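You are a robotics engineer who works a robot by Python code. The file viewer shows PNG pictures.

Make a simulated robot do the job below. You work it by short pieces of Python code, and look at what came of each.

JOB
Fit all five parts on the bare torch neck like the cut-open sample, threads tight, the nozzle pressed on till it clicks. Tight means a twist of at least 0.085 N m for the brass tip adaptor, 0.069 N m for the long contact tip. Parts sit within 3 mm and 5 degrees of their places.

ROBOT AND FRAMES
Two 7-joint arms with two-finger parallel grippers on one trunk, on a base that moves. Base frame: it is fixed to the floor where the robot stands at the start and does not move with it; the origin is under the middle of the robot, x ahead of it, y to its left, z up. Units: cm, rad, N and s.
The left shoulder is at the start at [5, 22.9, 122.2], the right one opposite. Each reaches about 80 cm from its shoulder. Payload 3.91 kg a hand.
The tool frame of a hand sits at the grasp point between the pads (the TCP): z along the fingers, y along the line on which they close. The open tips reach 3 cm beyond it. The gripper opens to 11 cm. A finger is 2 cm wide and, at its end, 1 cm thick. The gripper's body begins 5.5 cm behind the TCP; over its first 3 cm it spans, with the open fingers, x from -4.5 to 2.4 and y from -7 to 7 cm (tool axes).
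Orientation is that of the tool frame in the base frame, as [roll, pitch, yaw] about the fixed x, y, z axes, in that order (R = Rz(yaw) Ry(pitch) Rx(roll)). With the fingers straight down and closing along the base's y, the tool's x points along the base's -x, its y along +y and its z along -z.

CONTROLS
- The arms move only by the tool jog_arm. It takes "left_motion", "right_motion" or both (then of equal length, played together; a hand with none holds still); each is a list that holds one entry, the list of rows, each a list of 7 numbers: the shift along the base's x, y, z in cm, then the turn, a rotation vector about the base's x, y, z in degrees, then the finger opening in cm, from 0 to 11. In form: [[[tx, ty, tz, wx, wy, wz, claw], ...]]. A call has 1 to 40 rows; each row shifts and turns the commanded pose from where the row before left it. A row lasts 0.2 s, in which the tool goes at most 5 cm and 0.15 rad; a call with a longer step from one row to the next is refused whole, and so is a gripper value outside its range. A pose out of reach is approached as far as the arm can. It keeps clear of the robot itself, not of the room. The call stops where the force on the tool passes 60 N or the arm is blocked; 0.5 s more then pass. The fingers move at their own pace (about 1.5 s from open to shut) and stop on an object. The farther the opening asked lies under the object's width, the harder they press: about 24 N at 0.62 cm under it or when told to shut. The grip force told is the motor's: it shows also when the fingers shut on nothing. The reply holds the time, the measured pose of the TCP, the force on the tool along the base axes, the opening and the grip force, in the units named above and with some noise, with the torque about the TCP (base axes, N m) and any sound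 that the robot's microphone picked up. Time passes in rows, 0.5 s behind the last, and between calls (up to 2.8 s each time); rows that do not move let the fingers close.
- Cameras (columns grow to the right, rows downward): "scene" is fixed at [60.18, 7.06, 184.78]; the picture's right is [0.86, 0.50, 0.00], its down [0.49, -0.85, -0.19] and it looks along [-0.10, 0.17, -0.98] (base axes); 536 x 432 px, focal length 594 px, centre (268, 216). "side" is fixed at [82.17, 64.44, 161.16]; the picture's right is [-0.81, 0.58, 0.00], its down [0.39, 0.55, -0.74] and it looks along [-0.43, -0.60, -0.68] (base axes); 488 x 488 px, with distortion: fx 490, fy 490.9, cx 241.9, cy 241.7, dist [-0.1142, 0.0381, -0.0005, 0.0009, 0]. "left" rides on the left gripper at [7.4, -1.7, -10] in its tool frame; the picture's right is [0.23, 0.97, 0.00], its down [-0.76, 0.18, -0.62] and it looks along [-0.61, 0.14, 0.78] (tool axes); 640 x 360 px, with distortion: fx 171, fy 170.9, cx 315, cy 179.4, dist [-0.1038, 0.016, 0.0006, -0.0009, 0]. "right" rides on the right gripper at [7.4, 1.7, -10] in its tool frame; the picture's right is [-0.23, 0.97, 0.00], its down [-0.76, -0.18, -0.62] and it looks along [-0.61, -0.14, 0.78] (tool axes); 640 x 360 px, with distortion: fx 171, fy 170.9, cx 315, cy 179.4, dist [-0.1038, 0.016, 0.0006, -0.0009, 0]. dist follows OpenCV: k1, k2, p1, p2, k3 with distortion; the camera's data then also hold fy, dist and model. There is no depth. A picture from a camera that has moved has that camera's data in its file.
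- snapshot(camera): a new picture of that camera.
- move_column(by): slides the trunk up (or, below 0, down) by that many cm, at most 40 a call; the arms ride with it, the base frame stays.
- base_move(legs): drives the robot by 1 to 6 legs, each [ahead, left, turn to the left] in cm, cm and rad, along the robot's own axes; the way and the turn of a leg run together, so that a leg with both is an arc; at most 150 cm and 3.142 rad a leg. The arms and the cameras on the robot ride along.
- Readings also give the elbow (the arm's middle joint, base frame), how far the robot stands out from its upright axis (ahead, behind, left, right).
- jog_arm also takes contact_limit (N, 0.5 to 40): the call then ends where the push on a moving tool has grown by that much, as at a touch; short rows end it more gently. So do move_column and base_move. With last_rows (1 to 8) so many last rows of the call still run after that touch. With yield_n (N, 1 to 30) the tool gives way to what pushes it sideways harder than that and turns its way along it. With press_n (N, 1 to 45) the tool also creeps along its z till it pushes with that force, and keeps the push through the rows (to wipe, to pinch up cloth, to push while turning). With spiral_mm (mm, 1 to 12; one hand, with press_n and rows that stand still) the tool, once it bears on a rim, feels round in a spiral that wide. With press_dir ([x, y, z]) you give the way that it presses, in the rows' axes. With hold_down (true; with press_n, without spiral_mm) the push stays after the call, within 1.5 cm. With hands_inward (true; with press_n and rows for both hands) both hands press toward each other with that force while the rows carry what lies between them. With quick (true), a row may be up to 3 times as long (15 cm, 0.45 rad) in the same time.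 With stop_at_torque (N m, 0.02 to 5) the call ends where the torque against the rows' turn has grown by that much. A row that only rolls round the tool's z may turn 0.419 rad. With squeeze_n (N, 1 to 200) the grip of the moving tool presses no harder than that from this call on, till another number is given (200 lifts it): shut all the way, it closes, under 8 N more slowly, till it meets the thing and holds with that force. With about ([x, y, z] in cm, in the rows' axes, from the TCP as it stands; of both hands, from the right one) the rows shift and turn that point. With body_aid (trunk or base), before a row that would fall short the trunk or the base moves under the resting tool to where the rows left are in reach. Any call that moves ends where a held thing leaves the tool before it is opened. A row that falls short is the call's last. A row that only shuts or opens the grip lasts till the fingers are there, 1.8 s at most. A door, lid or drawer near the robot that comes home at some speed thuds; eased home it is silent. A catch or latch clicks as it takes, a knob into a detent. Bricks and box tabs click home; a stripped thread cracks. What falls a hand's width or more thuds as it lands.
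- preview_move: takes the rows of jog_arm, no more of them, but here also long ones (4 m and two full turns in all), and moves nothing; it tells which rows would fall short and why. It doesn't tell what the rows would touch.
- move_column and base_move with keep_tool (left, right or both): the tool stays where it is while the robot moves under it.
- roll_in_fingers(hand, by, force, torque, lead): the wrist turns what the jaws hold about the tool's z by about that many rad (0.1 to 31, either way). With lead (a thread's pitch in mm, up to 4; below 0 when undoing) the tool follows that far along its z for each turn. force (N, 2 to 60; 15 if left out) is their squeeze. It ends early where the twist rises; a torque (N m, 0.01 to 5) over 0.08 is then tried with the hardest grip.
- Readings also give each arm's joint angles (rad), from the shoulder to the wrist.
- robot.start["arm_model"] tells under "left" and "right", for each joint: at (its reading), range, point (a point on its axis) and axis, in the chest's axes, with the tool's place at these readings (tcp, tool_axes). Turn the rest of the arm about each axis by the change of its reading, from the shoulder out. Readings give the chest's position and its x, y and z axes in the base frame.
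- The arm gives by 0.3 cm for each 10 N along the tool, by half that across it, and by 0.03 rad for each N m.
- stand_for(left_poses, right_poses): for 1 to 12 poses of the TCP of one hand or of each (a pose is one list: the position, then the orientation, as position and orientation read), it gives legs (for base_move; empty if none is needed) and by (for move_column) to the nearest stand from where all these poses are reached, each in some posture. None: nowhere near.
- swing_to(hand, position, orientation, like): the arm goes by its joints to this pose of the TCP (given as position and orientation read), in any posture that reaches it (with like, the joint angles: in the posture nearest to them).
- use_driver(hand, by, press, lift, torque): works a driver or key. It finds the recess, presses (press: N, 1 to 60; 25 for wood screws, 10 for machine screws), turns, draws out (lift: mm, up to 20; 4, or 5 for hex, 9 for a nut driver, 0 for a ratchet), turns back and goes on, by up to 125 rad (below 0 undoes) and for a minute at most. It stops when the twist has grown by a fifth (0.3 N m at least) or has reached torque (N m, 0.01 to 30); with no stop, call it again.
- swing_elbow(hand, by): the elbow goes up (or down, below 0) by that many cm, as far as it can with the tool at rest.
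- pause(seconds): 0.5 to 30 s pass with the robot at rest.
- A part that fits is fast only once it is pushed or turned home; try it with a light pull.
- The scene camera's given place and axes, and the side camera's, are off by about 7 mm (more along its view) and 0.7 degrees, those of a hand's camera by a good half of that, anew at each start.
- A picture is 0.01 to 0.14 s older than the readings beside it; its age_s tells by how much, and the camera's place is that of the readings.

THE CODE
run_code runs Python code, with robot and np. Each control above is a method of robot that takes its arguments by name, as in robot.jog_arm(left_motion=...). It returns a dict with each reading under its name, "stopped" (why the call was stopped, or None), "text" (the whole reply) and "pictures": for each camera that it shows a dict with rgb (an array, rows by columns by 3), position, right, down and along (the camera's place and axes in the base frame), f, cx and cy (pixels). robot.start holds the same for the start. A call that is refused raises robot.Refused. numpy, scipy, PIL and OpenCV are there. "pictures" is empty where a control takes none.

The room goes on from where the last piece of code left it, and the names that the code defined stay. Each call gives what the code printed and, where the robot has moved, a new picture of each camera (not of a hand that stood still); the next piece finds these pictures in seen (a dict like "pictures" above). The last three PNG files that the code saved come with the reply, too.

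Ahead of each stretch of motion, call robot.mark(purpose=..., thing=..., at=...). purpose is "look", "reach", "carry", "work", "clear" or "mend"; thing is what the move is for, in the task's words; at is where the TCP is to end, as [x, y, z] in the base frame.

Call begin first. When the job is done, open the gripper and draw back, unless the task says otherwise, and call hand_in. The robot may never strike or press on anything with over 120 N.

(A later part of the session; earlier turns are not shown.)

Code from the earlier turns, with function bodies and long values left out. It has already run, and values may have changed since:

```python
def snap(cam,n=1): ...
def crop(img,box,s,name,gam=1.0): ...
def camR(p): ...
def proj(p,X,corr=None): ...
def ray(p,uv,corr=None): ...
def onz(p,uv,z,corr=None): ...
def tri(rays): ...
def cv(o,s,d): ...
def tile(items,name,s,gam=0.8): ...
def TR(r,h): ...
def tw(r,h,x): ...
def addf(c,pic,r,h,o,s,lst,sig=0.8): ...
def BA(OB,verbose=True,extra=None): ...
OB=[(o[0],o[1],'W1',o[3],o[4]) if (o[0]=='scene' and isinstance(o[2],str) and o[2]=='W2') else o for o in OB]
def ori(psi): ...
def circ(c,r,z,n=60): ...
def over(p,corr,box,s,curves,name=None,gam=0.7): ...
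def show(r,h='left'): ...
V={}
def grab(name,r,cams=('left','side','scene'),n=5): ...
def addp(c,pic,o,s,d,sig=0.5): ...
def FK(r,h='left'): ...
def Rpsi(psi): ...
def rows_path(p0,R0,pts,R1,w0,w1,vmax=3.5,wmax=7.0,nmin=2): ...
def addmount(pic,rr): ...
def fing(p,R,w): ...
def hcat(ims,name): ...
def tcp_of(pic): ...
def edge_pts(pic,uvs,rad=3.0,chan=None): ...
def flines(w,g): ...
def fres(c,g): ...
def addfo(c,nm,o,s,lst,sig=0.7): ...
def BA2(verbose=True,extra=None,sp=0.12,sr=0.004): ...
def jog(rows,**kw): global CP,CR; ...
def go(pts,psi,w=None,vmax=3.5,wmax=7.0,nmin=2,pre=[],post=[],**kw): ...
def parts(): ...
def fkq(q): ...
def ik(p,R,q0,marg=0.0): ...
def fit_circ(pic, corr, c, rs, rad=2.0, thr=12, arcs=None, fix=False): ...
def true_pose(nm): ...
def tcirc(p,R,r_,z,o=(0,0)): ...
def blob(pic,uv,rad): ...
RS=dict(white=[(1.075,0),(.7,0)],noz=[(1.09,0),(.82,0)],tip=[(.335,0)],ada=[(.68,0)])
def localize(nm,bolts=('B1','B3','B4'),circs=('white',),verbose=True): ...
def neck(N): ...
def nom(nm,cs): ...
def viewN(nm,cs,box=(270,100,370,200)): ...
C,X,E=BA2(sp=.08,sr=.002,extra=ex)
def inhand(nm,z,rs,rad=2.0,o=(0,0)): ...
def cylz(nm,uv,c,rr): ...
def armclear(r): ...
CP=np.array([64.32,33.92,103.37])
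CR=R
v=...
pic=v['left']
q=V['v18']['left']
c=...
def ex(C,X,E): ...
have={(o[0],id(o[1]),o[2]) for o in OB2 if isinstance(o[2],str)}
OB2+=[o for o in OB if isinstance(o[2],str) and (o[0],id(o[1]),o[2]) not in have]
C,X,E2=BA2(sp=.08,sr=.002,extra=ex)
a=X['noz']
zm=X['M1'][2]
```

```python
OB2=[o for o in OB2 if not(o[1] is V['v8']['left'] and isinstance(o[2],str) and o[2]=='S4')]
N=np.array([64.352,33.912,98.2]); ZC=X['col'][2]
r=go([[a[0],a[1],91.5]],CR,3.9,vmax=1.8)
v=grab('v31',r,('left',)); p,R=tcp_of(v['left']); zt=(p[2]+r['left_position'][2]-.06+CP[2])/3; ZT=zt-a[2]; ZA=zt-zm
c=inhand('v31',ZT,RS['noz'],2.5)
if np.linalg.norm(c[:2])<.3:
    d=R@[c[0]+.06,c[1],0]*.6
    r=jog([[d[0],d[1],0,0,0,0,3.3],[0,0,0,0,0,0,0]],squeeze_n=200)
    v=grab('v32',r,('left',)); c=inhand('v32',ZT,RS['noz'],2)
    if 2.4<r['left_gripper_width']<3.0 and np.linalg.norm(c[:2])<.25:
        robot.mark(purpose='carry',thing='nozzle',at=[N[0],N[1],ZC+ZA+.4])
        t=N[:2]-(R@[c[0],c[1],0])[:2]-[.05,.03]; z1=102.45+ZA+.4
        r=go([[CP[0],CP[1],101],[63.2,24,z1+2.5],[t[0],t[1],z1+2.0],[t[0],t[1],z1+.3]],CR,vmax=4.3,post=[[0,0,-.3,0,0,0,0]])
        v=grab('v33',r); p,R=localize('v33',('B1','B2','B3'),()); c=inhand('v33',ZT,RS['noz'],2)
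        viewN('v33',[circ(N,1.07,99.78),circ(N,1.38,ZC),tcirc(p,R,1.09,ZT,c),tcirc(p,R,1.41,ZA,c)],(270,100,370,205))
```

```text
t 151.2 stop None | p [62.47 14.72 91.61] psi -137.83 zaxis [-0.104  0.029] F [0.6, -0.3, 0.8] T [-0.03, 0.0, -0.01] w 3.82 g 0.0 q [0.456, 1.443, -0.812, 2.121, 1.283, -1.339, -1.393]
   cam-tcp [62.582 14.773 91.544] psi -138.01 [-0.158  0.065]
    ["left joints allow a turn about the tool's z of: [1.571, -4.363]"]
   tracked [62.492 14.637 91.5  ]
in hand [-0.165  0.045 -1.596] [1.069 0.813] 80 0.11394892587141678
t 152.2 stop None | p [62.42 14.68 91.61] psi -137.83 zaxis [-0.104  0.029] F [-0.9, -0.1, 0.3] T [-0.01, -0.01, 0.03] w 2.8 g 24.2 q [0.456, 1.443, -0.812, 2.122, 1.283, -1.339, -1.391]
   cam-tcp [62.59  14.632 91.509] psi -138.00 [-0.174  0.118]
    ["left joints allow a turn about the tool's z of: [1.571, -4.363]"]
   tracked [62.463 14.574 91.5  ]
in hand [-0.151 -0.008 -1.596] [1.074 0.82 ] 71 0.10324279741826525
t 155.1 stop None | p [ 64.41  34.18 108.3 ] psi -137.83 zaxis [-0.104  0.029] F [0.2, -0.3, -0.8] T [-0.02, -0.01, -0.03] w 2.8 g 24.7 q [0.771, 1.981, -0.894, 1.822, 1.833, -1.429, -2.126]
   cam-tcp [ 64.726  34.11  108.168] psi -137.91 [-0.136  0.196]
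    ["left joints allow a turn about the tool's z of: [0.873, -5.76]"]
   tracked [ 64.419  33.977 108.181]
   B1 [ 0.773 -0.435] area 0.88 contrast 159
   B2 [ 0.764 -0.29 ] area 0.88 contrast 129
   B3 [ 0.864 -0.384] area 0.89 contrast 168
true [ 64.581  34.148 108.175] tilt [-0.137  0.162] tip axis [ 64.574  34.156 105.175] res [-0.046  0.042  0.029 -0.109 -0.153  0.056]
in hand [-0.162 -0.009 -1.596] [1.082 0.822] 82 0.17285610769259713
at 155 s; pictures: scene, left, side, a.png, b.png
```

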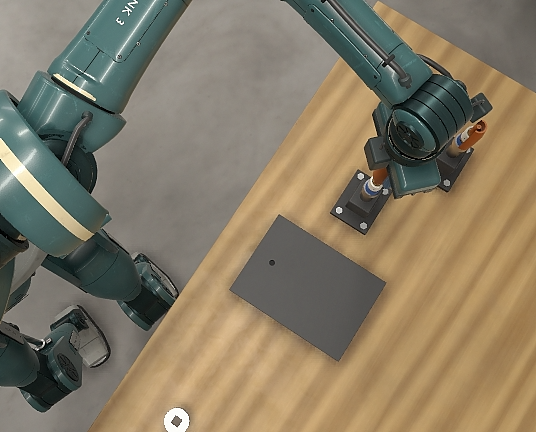

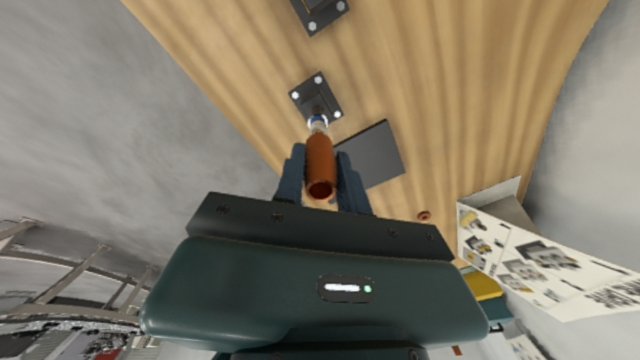

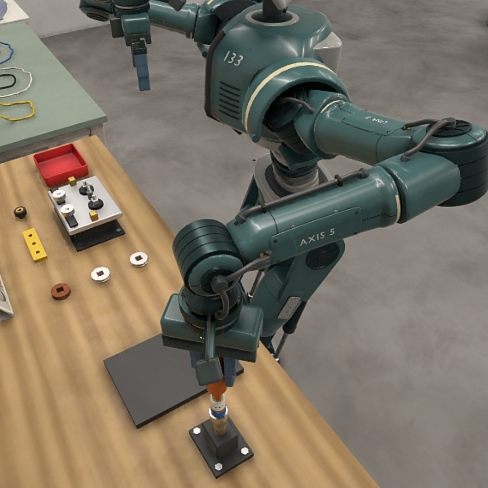

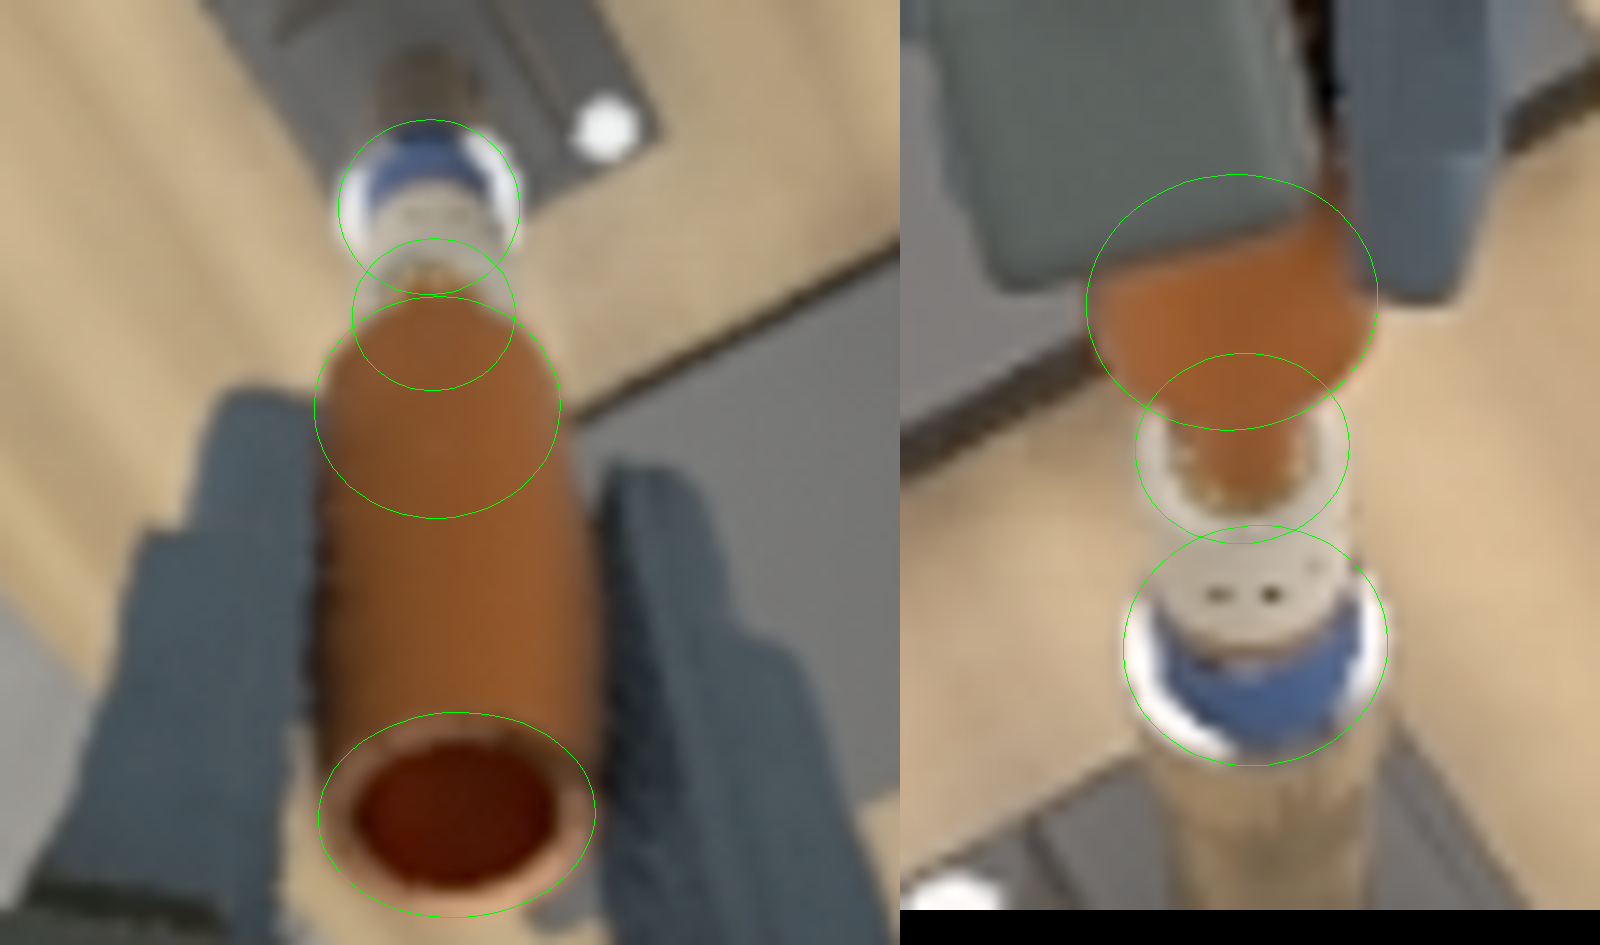

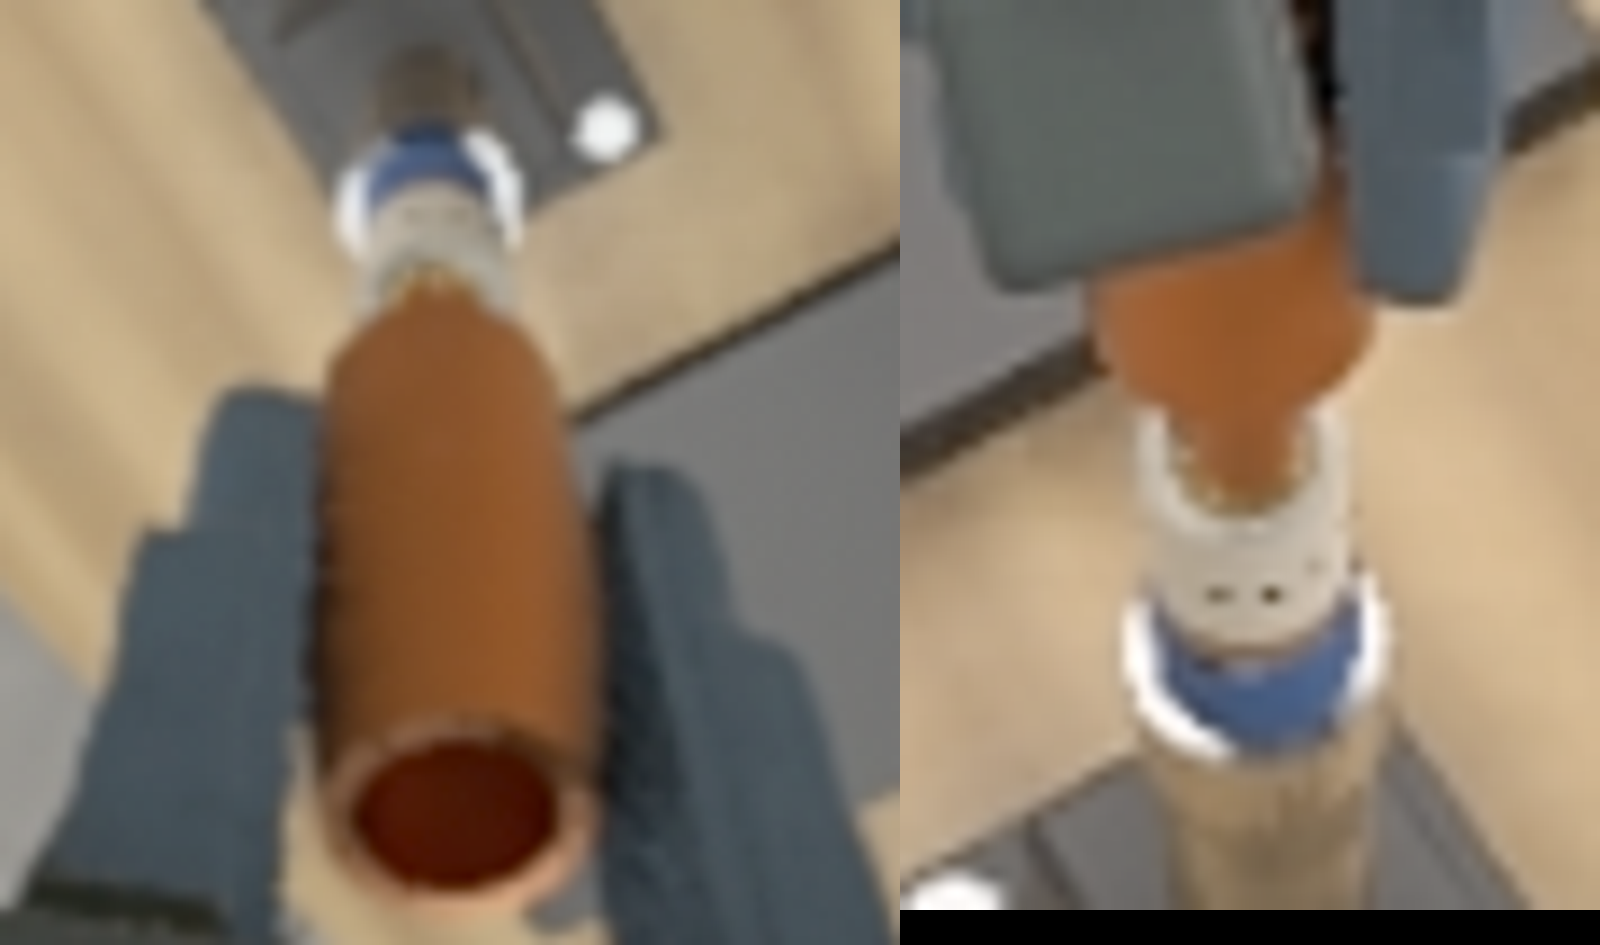

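```python
r=jog([[-.05,-.08,-.3,0,0,0,0]]+[[0,0,-.45,0,0,0,0]]*4+[[0,0,-.35,0,0,0,0],[0,0,-.2,0,0,0,0]],contact_limit=4)
v=grab('v34',r); p,R=localize('v34',('B1','B2','B3'),()); c=inhand('v34',ZT,RS['noz'],2,c[:2])
bot=p+R@[c[0]-.03,0,ZA]; d=N[:2]-bot[:2]; print('bottom',bot,'off',d)
if r['stopped'] is None and np.linalg.norm(d)<.3:
    rows=[[d[0]*.6,d[1]*.6,-.1,0,0,0,0]]+[[0,0,-.17,0,0,0,0]]*3+[[0,0,-.35,0,0,0,0]]*6+[[0,0,-.17,0,0,0,0]]*10
    r=jog(rows,contact_limit=5)
    v=grab('v35',r); p,R=localize('v35',('B1','B2','B3'),()); c=inhand('v35',ZT,RS['noz'],2,c[:2]); print('bottom',p+R@[c[0]-.03,0,ZA],'collar',ZC)
    viewN('v35',[circ(N,1.38,ZC),tcirc(p,R,1.09,ZT,c),tcirc(p,R,1.41,ZA,c)],(270,100,370,205))
```

```text
t 157.0 stop None | p [ 64.36  33.92 105.57] psi -137.83 zaxis [-0.104  0.029] F [-0.4, 0.9, -1.7] T [0.02, -0.02, -0.01] w 2.8 g 24.0 q [0.759, 1.965, -0.955, 1.84, 1.806, -1.354, -2.11]
   cam-tcp [ 64.615  33.929 105.448] psi -137.94 [-0.121  0.181]
    ["left joints allow a turn about the tool's z of: [0.873, -5.76]"]
   tracked [ 64.369  33.897 105.531]
   B1 [ 0.172 -0.759] area 0.89 contrast 158
   B2 [ 0.247 -0.654] area 0.88 contrast 125
   B3 [ 0.231 -0.724] area 0.88 contrast 177
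true [ 64.528  33.896 105.459] tilt [-0.123  0.097] tip axis [ 64.522  33.901 102.459] res [ 0.017  0.097  0.008 -0.042  0.001  0.147]
in hand [-0.157 -0.006 -1.596] [1.08  0.821] 81 0.19295653168342075
bottom [ 64.378  33.779 100.128] off [-0.026  0.133]
t 160.7 stop stopped in row 16 (left hand): the force on the tool changed by as much as was asked; the commanded pose now lies on the row's line, as far along as the tool got | p [ 64.34  33.83 102.35] psi -137.83 zaxis [-0.104  0.029] F [-0.5, 0.1, 0.1] T [0.01, -0.06, 0.02] w 2.8 g 24.2 q [0.738, 1.943, -1.03, 1.841, 1.773, -1.26, -2.105]
   cam-tcp [ 64.596  34.042 102.322] psi -137.94 [-0.119  0.144]
    ["left joints allow a turn about the tool's z of: [0.873, -5.76]", "stopped in row 16 (left hand): the force on the tool changed by as much as was asked; the commanded pose now lies on the row's line, as far along as the tool got"]
   tracked [ 64.354  33.977 101.121]
   B1 [ 0.396 -0.605] area 0.84 contrast 150
   B2 [ 0.471 -0.549] area 0.90 contrast 129
   B3 [ 0.441 -0.319] area 0.90 contrast 177
true [ 64.506  34.025 102.324] tilt [-0.122  0.115] tip axis [64.5   34.031 99.324] res [-0.027  0.081 -0.021  0.001 -0.044 -0.105]
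in hand [-0.169 -0.005 -1.596] [1.081 0.819] 81 0.18764908197086339
bottom [64.347 33.902 96.993] collar 95.78885385711797
at 161 s; pictures: scene, left, side, a.png, b.png
```

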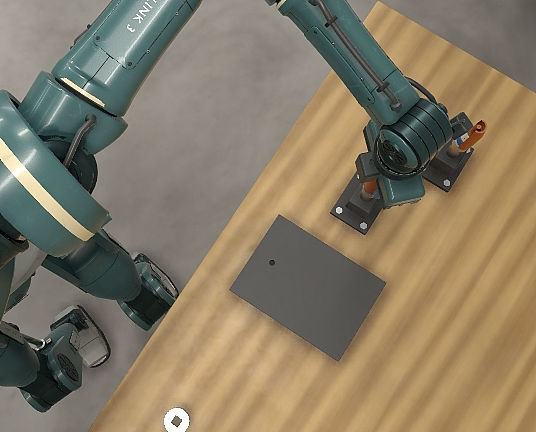

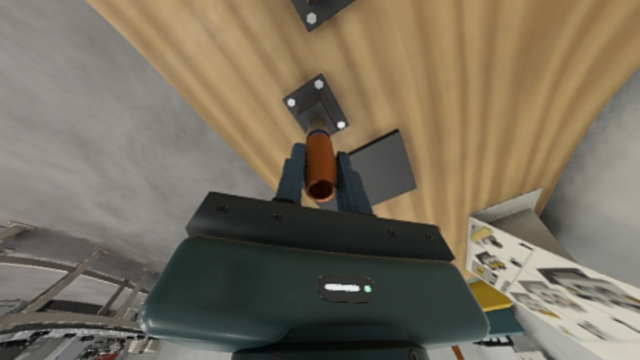

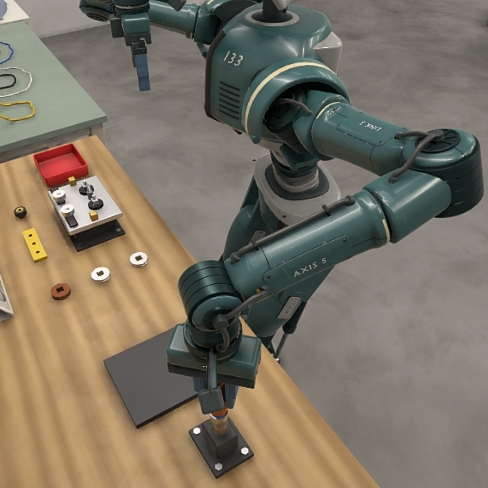

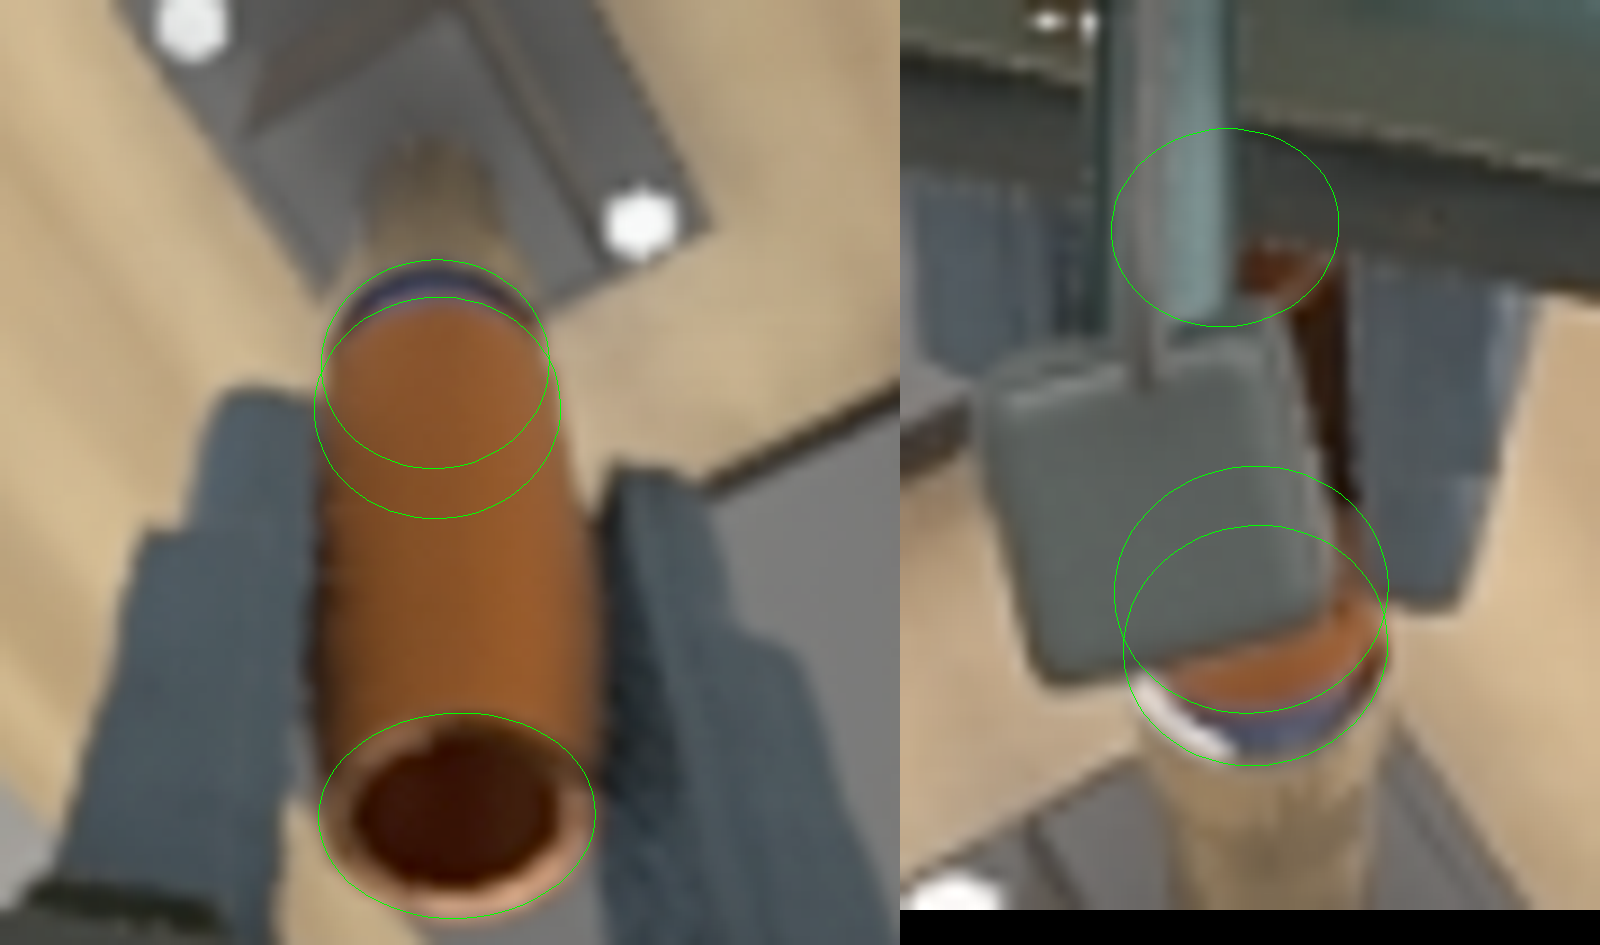

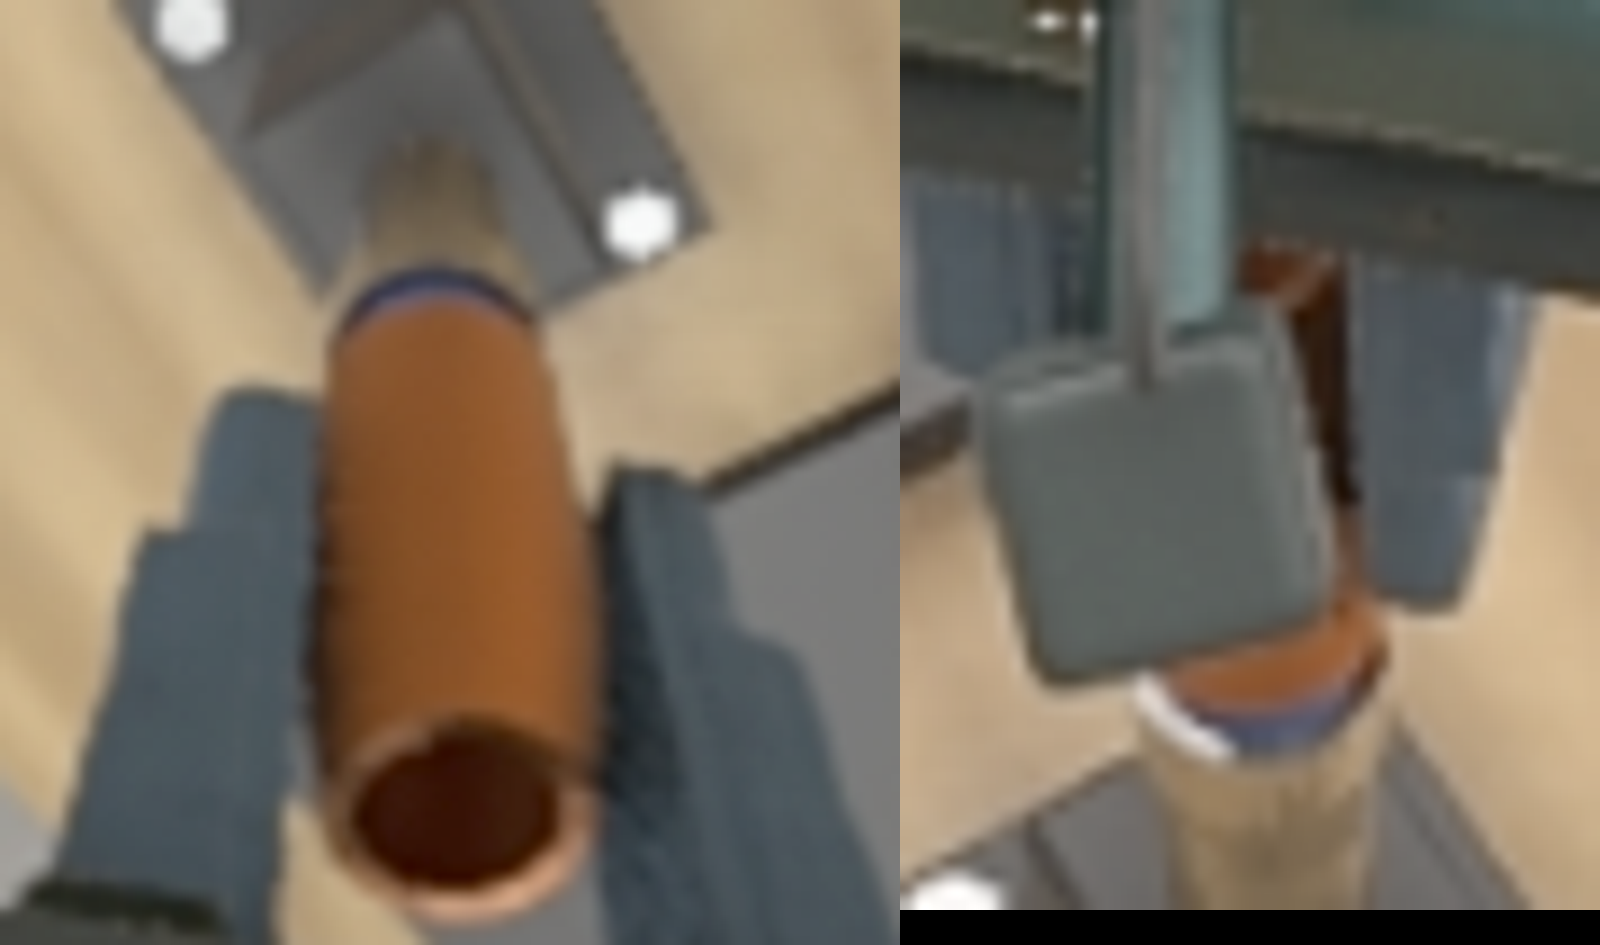

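```python
CP[2]=102.3
robot.mark(purpose='work',thing='nozzle',at=[N[0],N[1],ZC+ZA])
r=jog([[0,0,-.15,0,0,0,0]]*13,contact_limit=36); print(r['text'])
v=grab('v36',r); p,R=localize('v36',('B1','B2','B3'),()); c=inhand('v36',ZT,RS['noz'],3,c[:2]); print('bottom',p+R@[c[0]-.03,0,ZA],'collar',ZC)
viewN('v36',[circ(N,1.38,ZC),circ(N,1.09,ZC+ZA-ZT)],(270,100,370,210))
```

```text
t 163.7 stop None | p [ 64.36  33.9  101.07] psi -137.89 zaxis [0.15 0.09] F [-2.4, 0.6, 15.1] T [0.0, 0.07, 0.05] w 2.78 g 23.8 q [0.728, 1.927, -1.054, 1.834, 1.759, -1.225, -2.103]
   cam-tcp [ 64.446  34.073 101.099] psi -137.86 [0.117 0.293]
    ["left joints allow a turn about the tool's z of: [0.873, -5.76]", 'heard: snap']
   tracked [ 64.354  33.977 100.35 ]
t: 163.7
left_position: [64.36, 33.9, 101.07]
left_orientation: [3.141, -0.003, 0.735]
left_contact_force: [-2.4, 0.6, 15.1]
left_ft_torque: [0.0, 0.07, 0.05]
left_gripper_width: 2.78
left_gripper_force: 23.8
left_joint angles: [0.728, 1.927, -1.054, 1.834, 1.759, -1.225, -2.103]
left_elbow: [36.64, 40.53, 129.73]
right_position: [43.96, -23.11, 124.15]
right_orientation: [3.141, 0.001, 2.788]
right_contact_force: [0.2, -0.5, -0.2]
right_ft_torque: [-0.03, 0.01, -0.03]
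right_gripper_width: 11.01
right_gripper_force: 0.0
right_joint angles: [1.794, 0.319, -1.051, 2.0, -1.094, 1.99, -1.299]
right_elbow: [39.84, -49.65, 130.38]
left joints allow a turn about the tool's z of: [0.873, -5.76]
trunk travel left (down, up): [-44.3, 6.0]
robot x, y, heading: [18.38, -8.69, -0.355]
stands out: [40.4, 29.5, 65.6, 37.6]
chest position: [18.71, -8.88, 122.32]
chest axes: [[0.938, -0.3465, 0.0009], [0.3465, 0.938, 0.0015], [-0.0014, -0.0011, 1.0]]
heard: snap
   B1 [-0.538 -0.443] area 0.84 contrast 143
   B2 [-0.5   -0.302] area 0.89 contrast 128
   B3 [-0.515 -0.35 ] area 0.89 contrast 173
true [ 64.463  34.011 101.098] tilt [0.144 0.217] tip axis [64.471 34.022 98.098] res [ 0.043  0.087  0.014 -0.114  0.119  0.003]
in hand [-0.178 -0.016 -1.596] [1.107 0.818] 85 0.131301346134863
bottom [64.322 33.891 95.766] collar 95.78885385711797
at 164 s; pictures: scene, left, side, a.png, b.png
```

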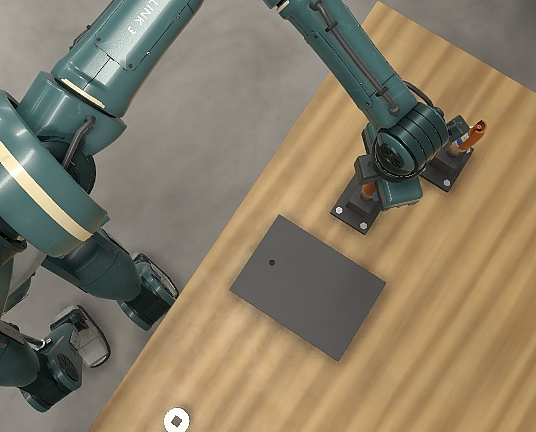

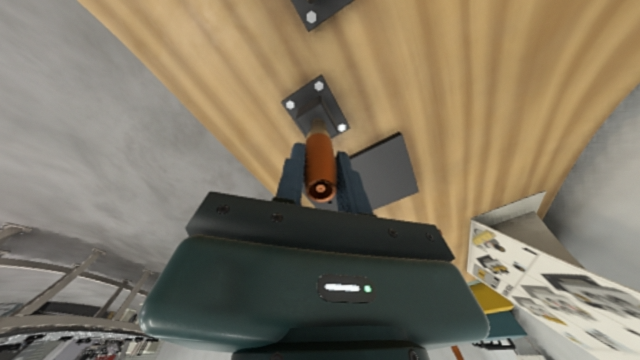

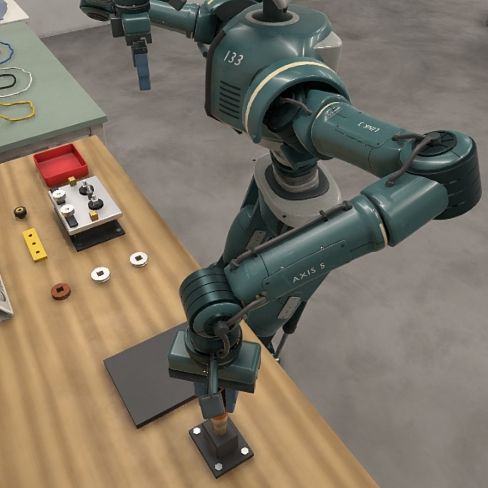

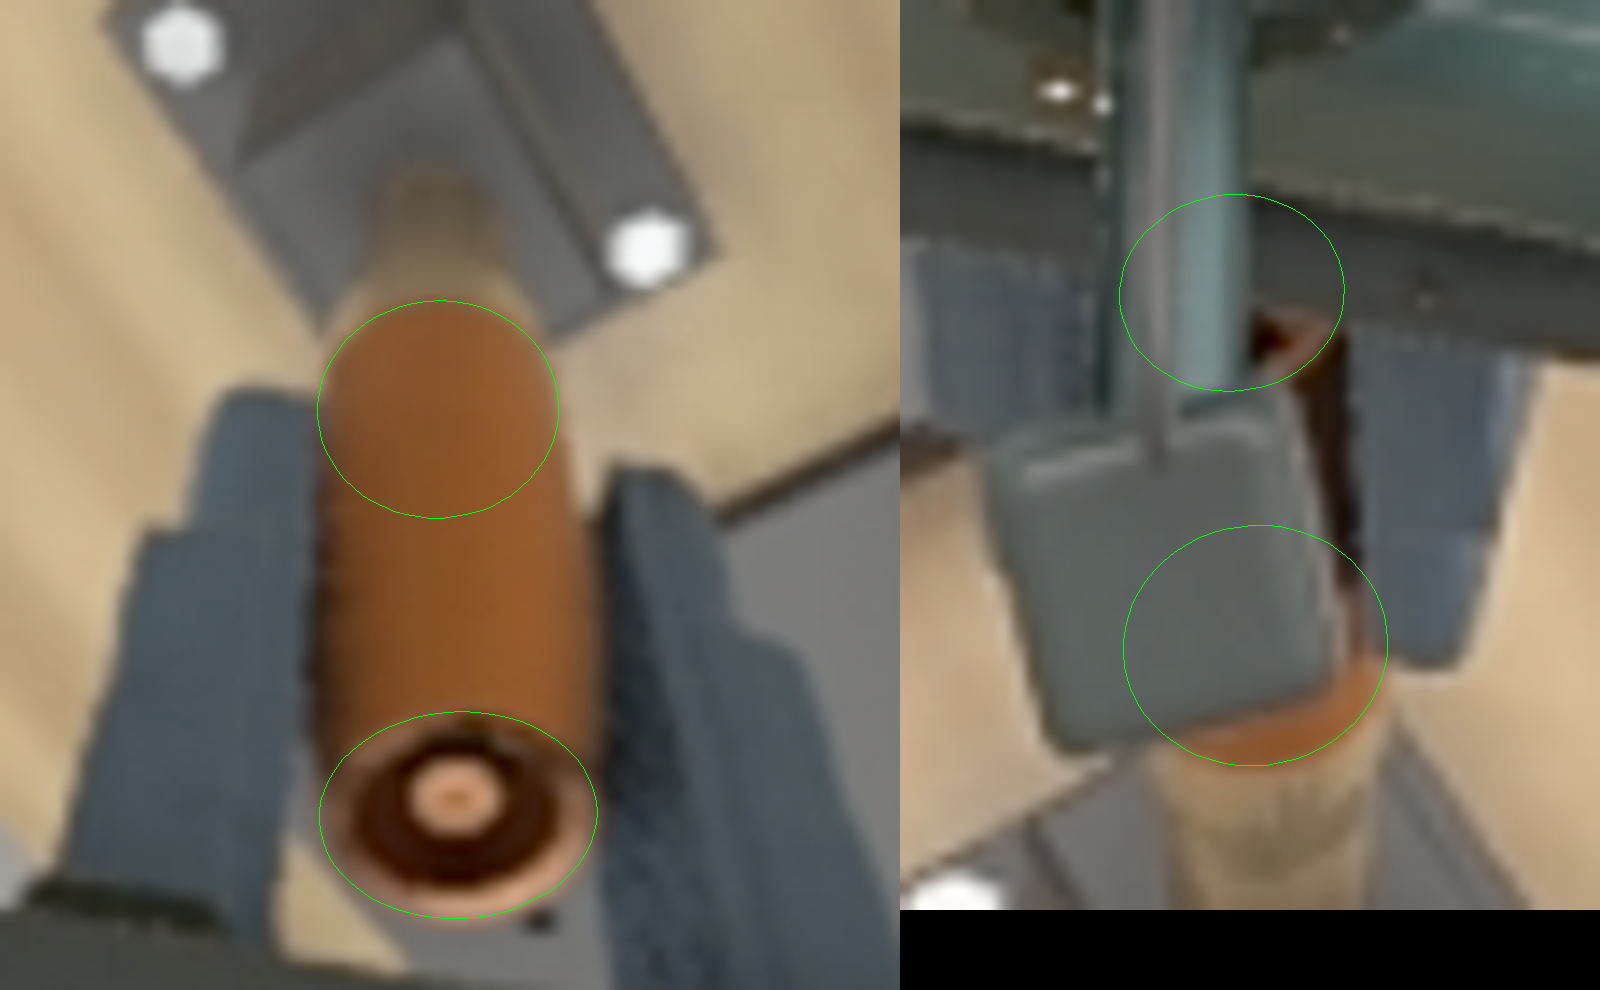

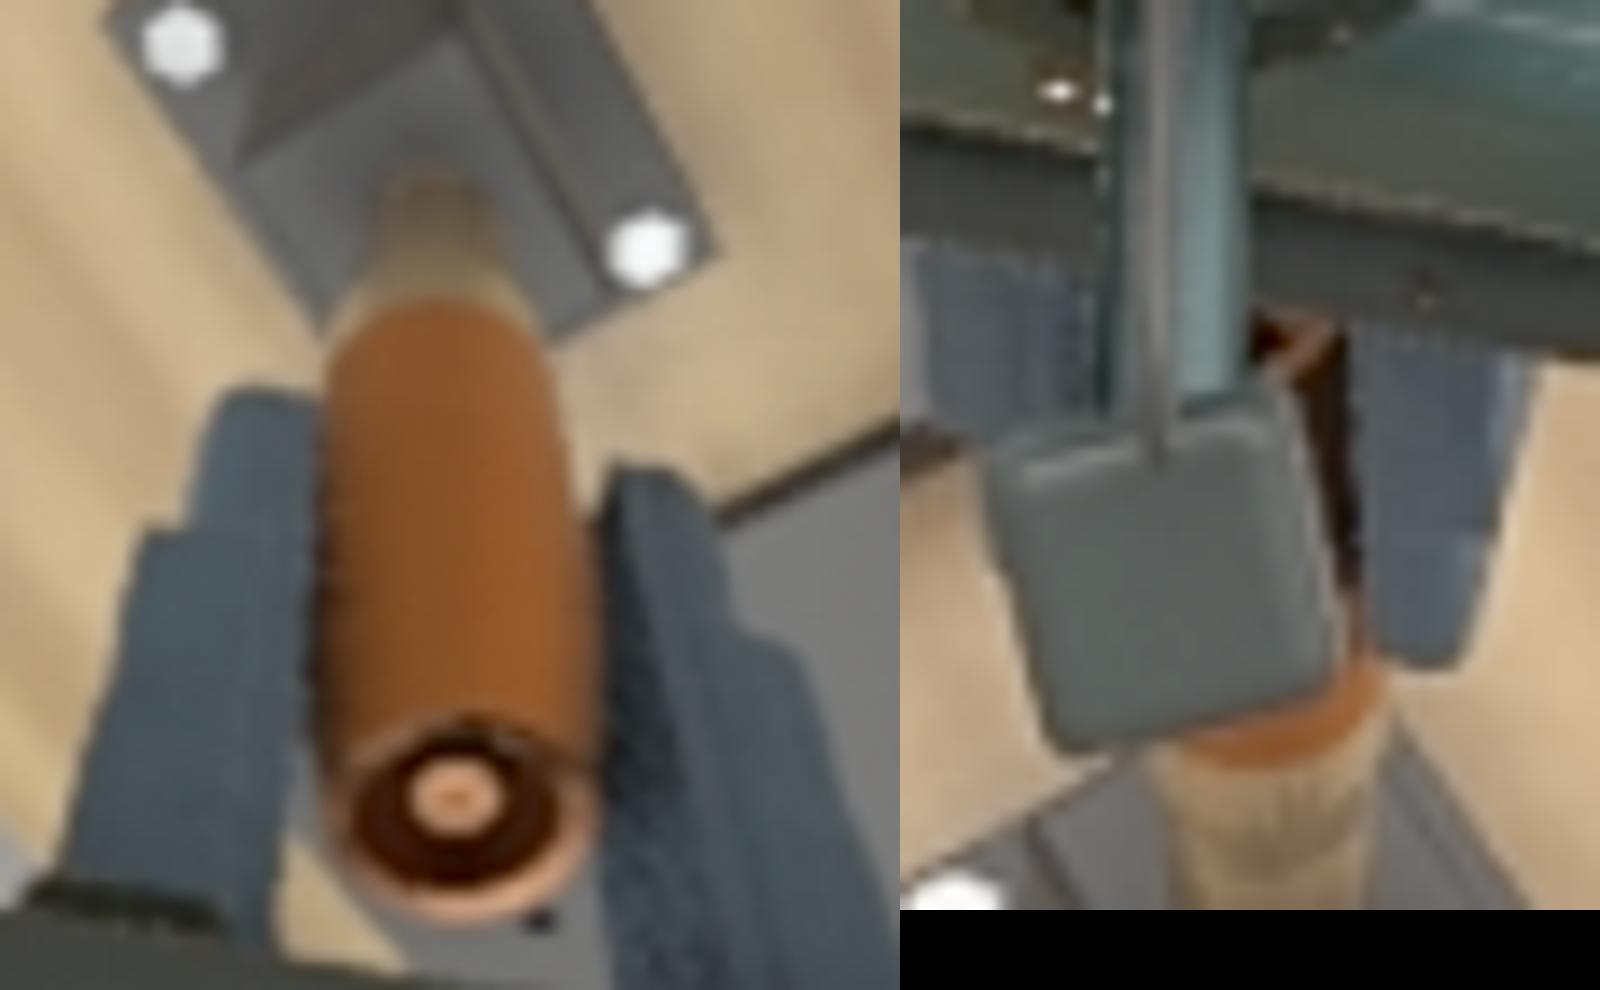

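```python
robot.mark(purpose='work',thing='nozzle',at=[N[0],N[1],ZC+ZA])
r=jog([[0,0,.3,0,0,0,0],[0,0,.3,0,0,0,0],[0,0,.2,0,0,0,0],[0,0,.12,0,0,0,0]]+[[0,0,0,0,0,0,0]]*2)
v=grab('v37',r); p,R=localize('v37',('B1','B2','B3'),()); c=inhand('v37',ZT,RS['noz'],3,c[:2]); print('bottom',p+R@[c[0]-.03,0,ZA],'collar',ZC)
```

```text
t 165.0 stop None | p [ 64.37  33.91 101.07] psi -137.89 zaxis [0.024 0.145] F [0.3, -0.8, -4.0] T [0.05, -0.09, 0.04] w 2.82 g 24.2 q [0.728, 1.932, -1.052, 1.841, 1.761, -1.227, -2.1]
   cam-tcp [ 64.457  34.078 101.1  ] psi -137.88 [0.022 0.258]
    ['left_mean force: [-0.25, -0.33, -2.32]', "left joints allow a turn about the tool's z of: [0.873, -5.76]"]
   tracked [ 64.354  33.977 101.27 ]
   B1 [-0.524 -0.402] area 0.86 contrast 140
   B2 [-0.512 -0.289] area 0.88 contrast 125
   B3 [-0.496 -0.324] area 0.90 contrast 172
true [ 64.478  34.013 101.098] tilt [0.038 0.21 ] tip axis [64.48  34.024 98.098] res [ 0.042  0.065  0.038 -0.099  0.106  0.008]
in hand [-0.18  -0.008 -1.596] [1.101 0.82 ] 82 0.16264233497474723
bottom [64.325 33.891 95.767] collar 95.78885385711797
at 165 s; pictures: scene, side
```

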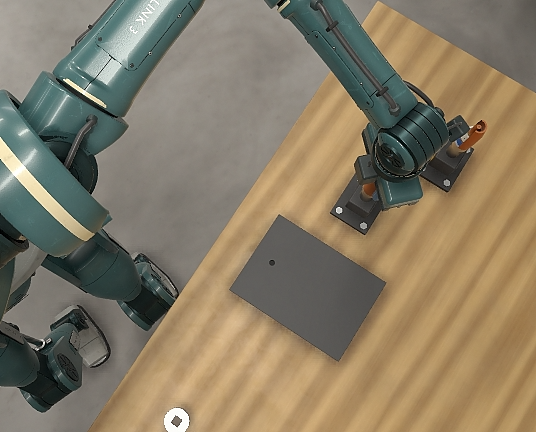

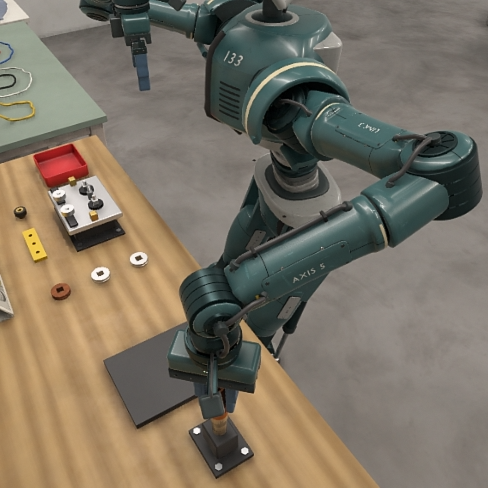

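```python
robot.mark(purpose='clear',thing='nozzle',at=[54,30,117])
rows,_=rows_path(CP,CR,[[CP[0],CP[1],108],[CP[0]-1,CP[1]-.3,113],[54,30,117]],CR,5.5,8,4.3)
print(robot.preview_move(left_motion=[rows])['text'])
r=jog([[0,0,0,0,0,0,5.5]]+rows)
v=grab('v38',r)
zt=ZC+ZA-ZT; rays=[]
for c_ in('side','scene'):
    c,R_,n,e=fit_circ(v[c_],C[c_],[N[0],N[1],zt],RS['noz'],1.2); print(c_,c,R_,n,e); rays.append(ray(v[c_],proj(v[c_],c,C[c_])[0],C[c_]))
print('nozzle top',tri(rays),'expected',N[:2],zt)
cs=[circ(N,1.38,ZC),circ(N,1.09,zt)]
hcat([over(v['side'],C['side'],(193,370,243,435),14,cs),over(v['scene'],C['scene'],(350,110,500,215),7,[])],'a.png')
```

```text
every row is in reach
t 167.7 stop None | p [ 54.02  29.98 117.  ] psi -137.89 zaxis [0.108 0.052] F [0.1, -0.7, -0.2] T [-0.02, 0.01, 0.0] w 7.93 g 0.1 q [0.967, 2.311, -0.806, 2.152, 2.056, -1.583, -2.053]
   cam-tcp [ 54.195  30.091 116.911] psi -137.90 [-0.039  0.098]
    ["left joints allow a turn about the tool's z of: [1.047, -5.236]"]
   tracked [ 54.  30. 117.]
side [ 64.377  33.934 102.716] [1.105 0.803] 96 0.00610828488261295
scene [ 64.361  33.943 102.716] [1.084 0.816] 72 0.02521908297940835
nozzle top (array([ 64.369,  33.938, 102.719]), [np.float64(0.008640569775854317), np.float64(0.008640569775835836)]) expected [64.352 33.912] 102.7159650748893
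at 168 s; pictures: scene, left, side, a.png
```

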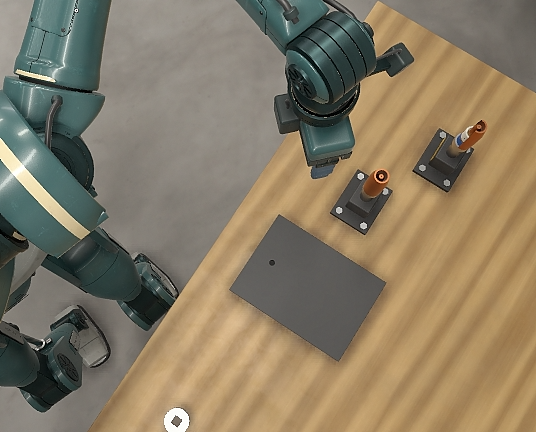

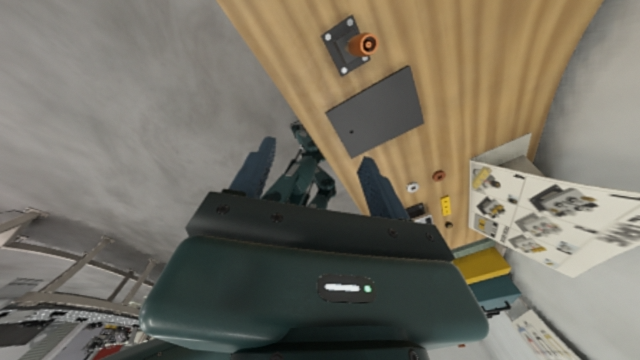

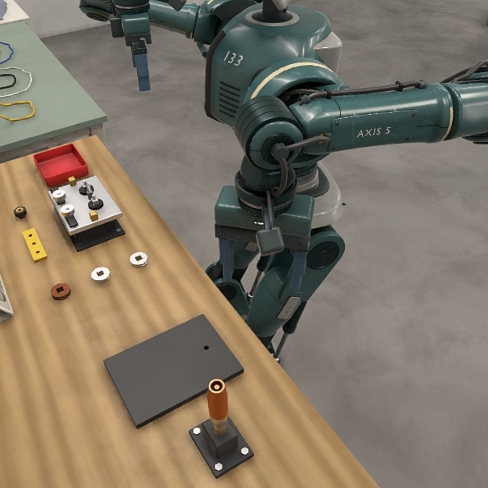

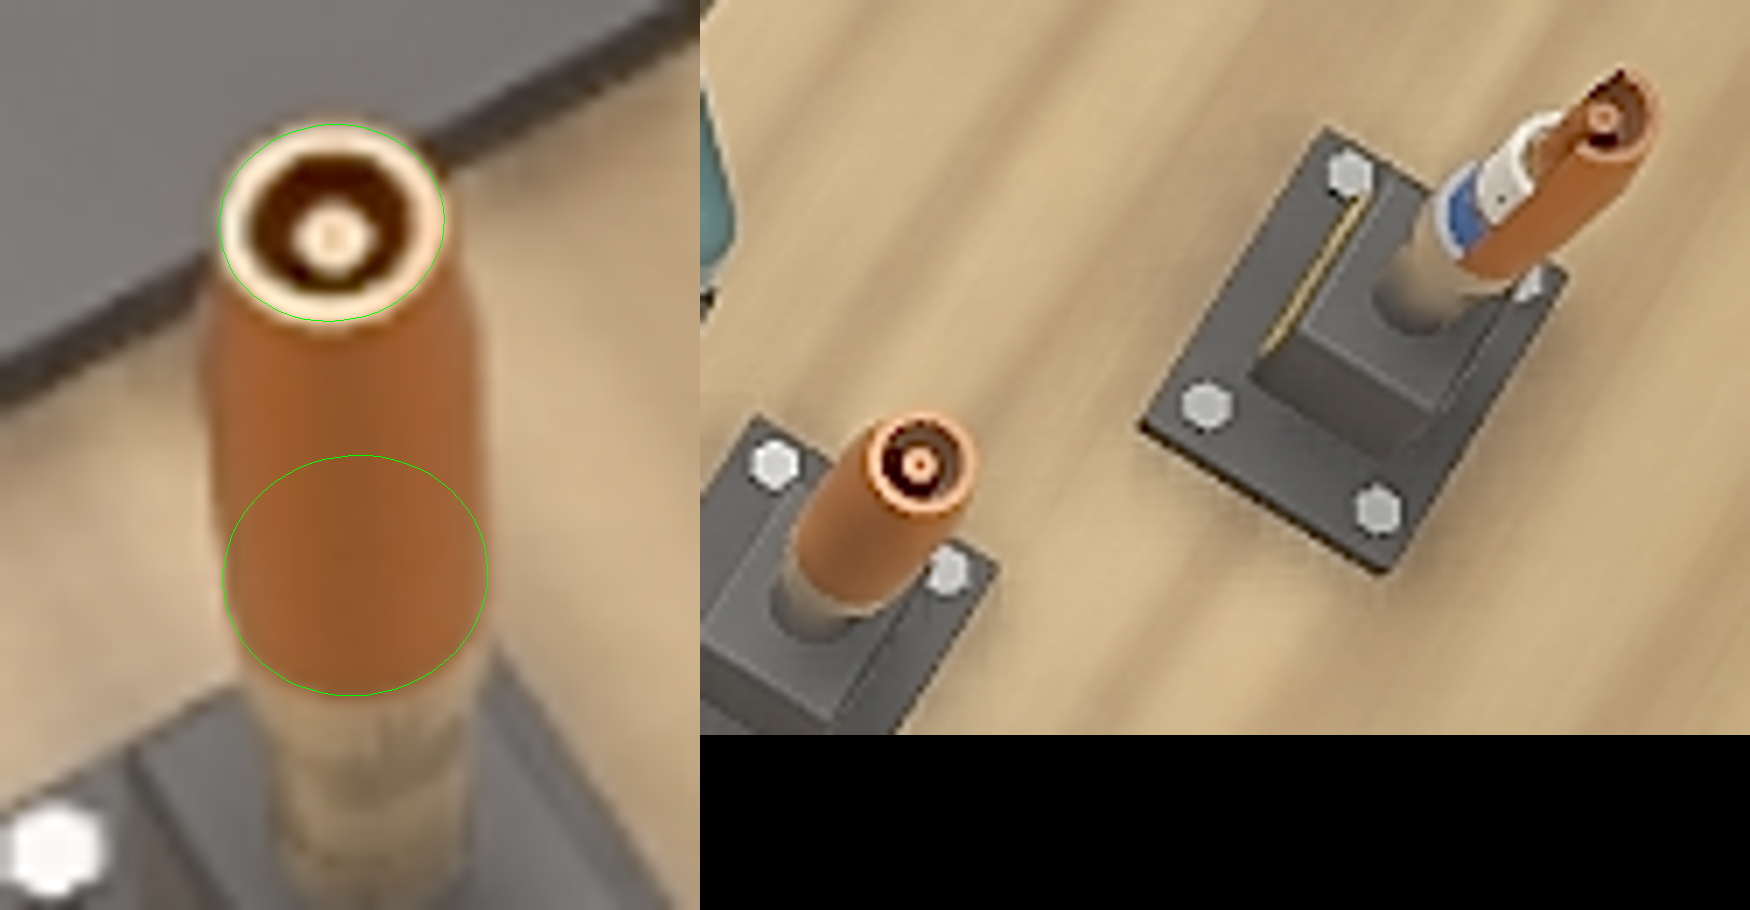

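Request:
hand_in()

```text
Handed in.
```

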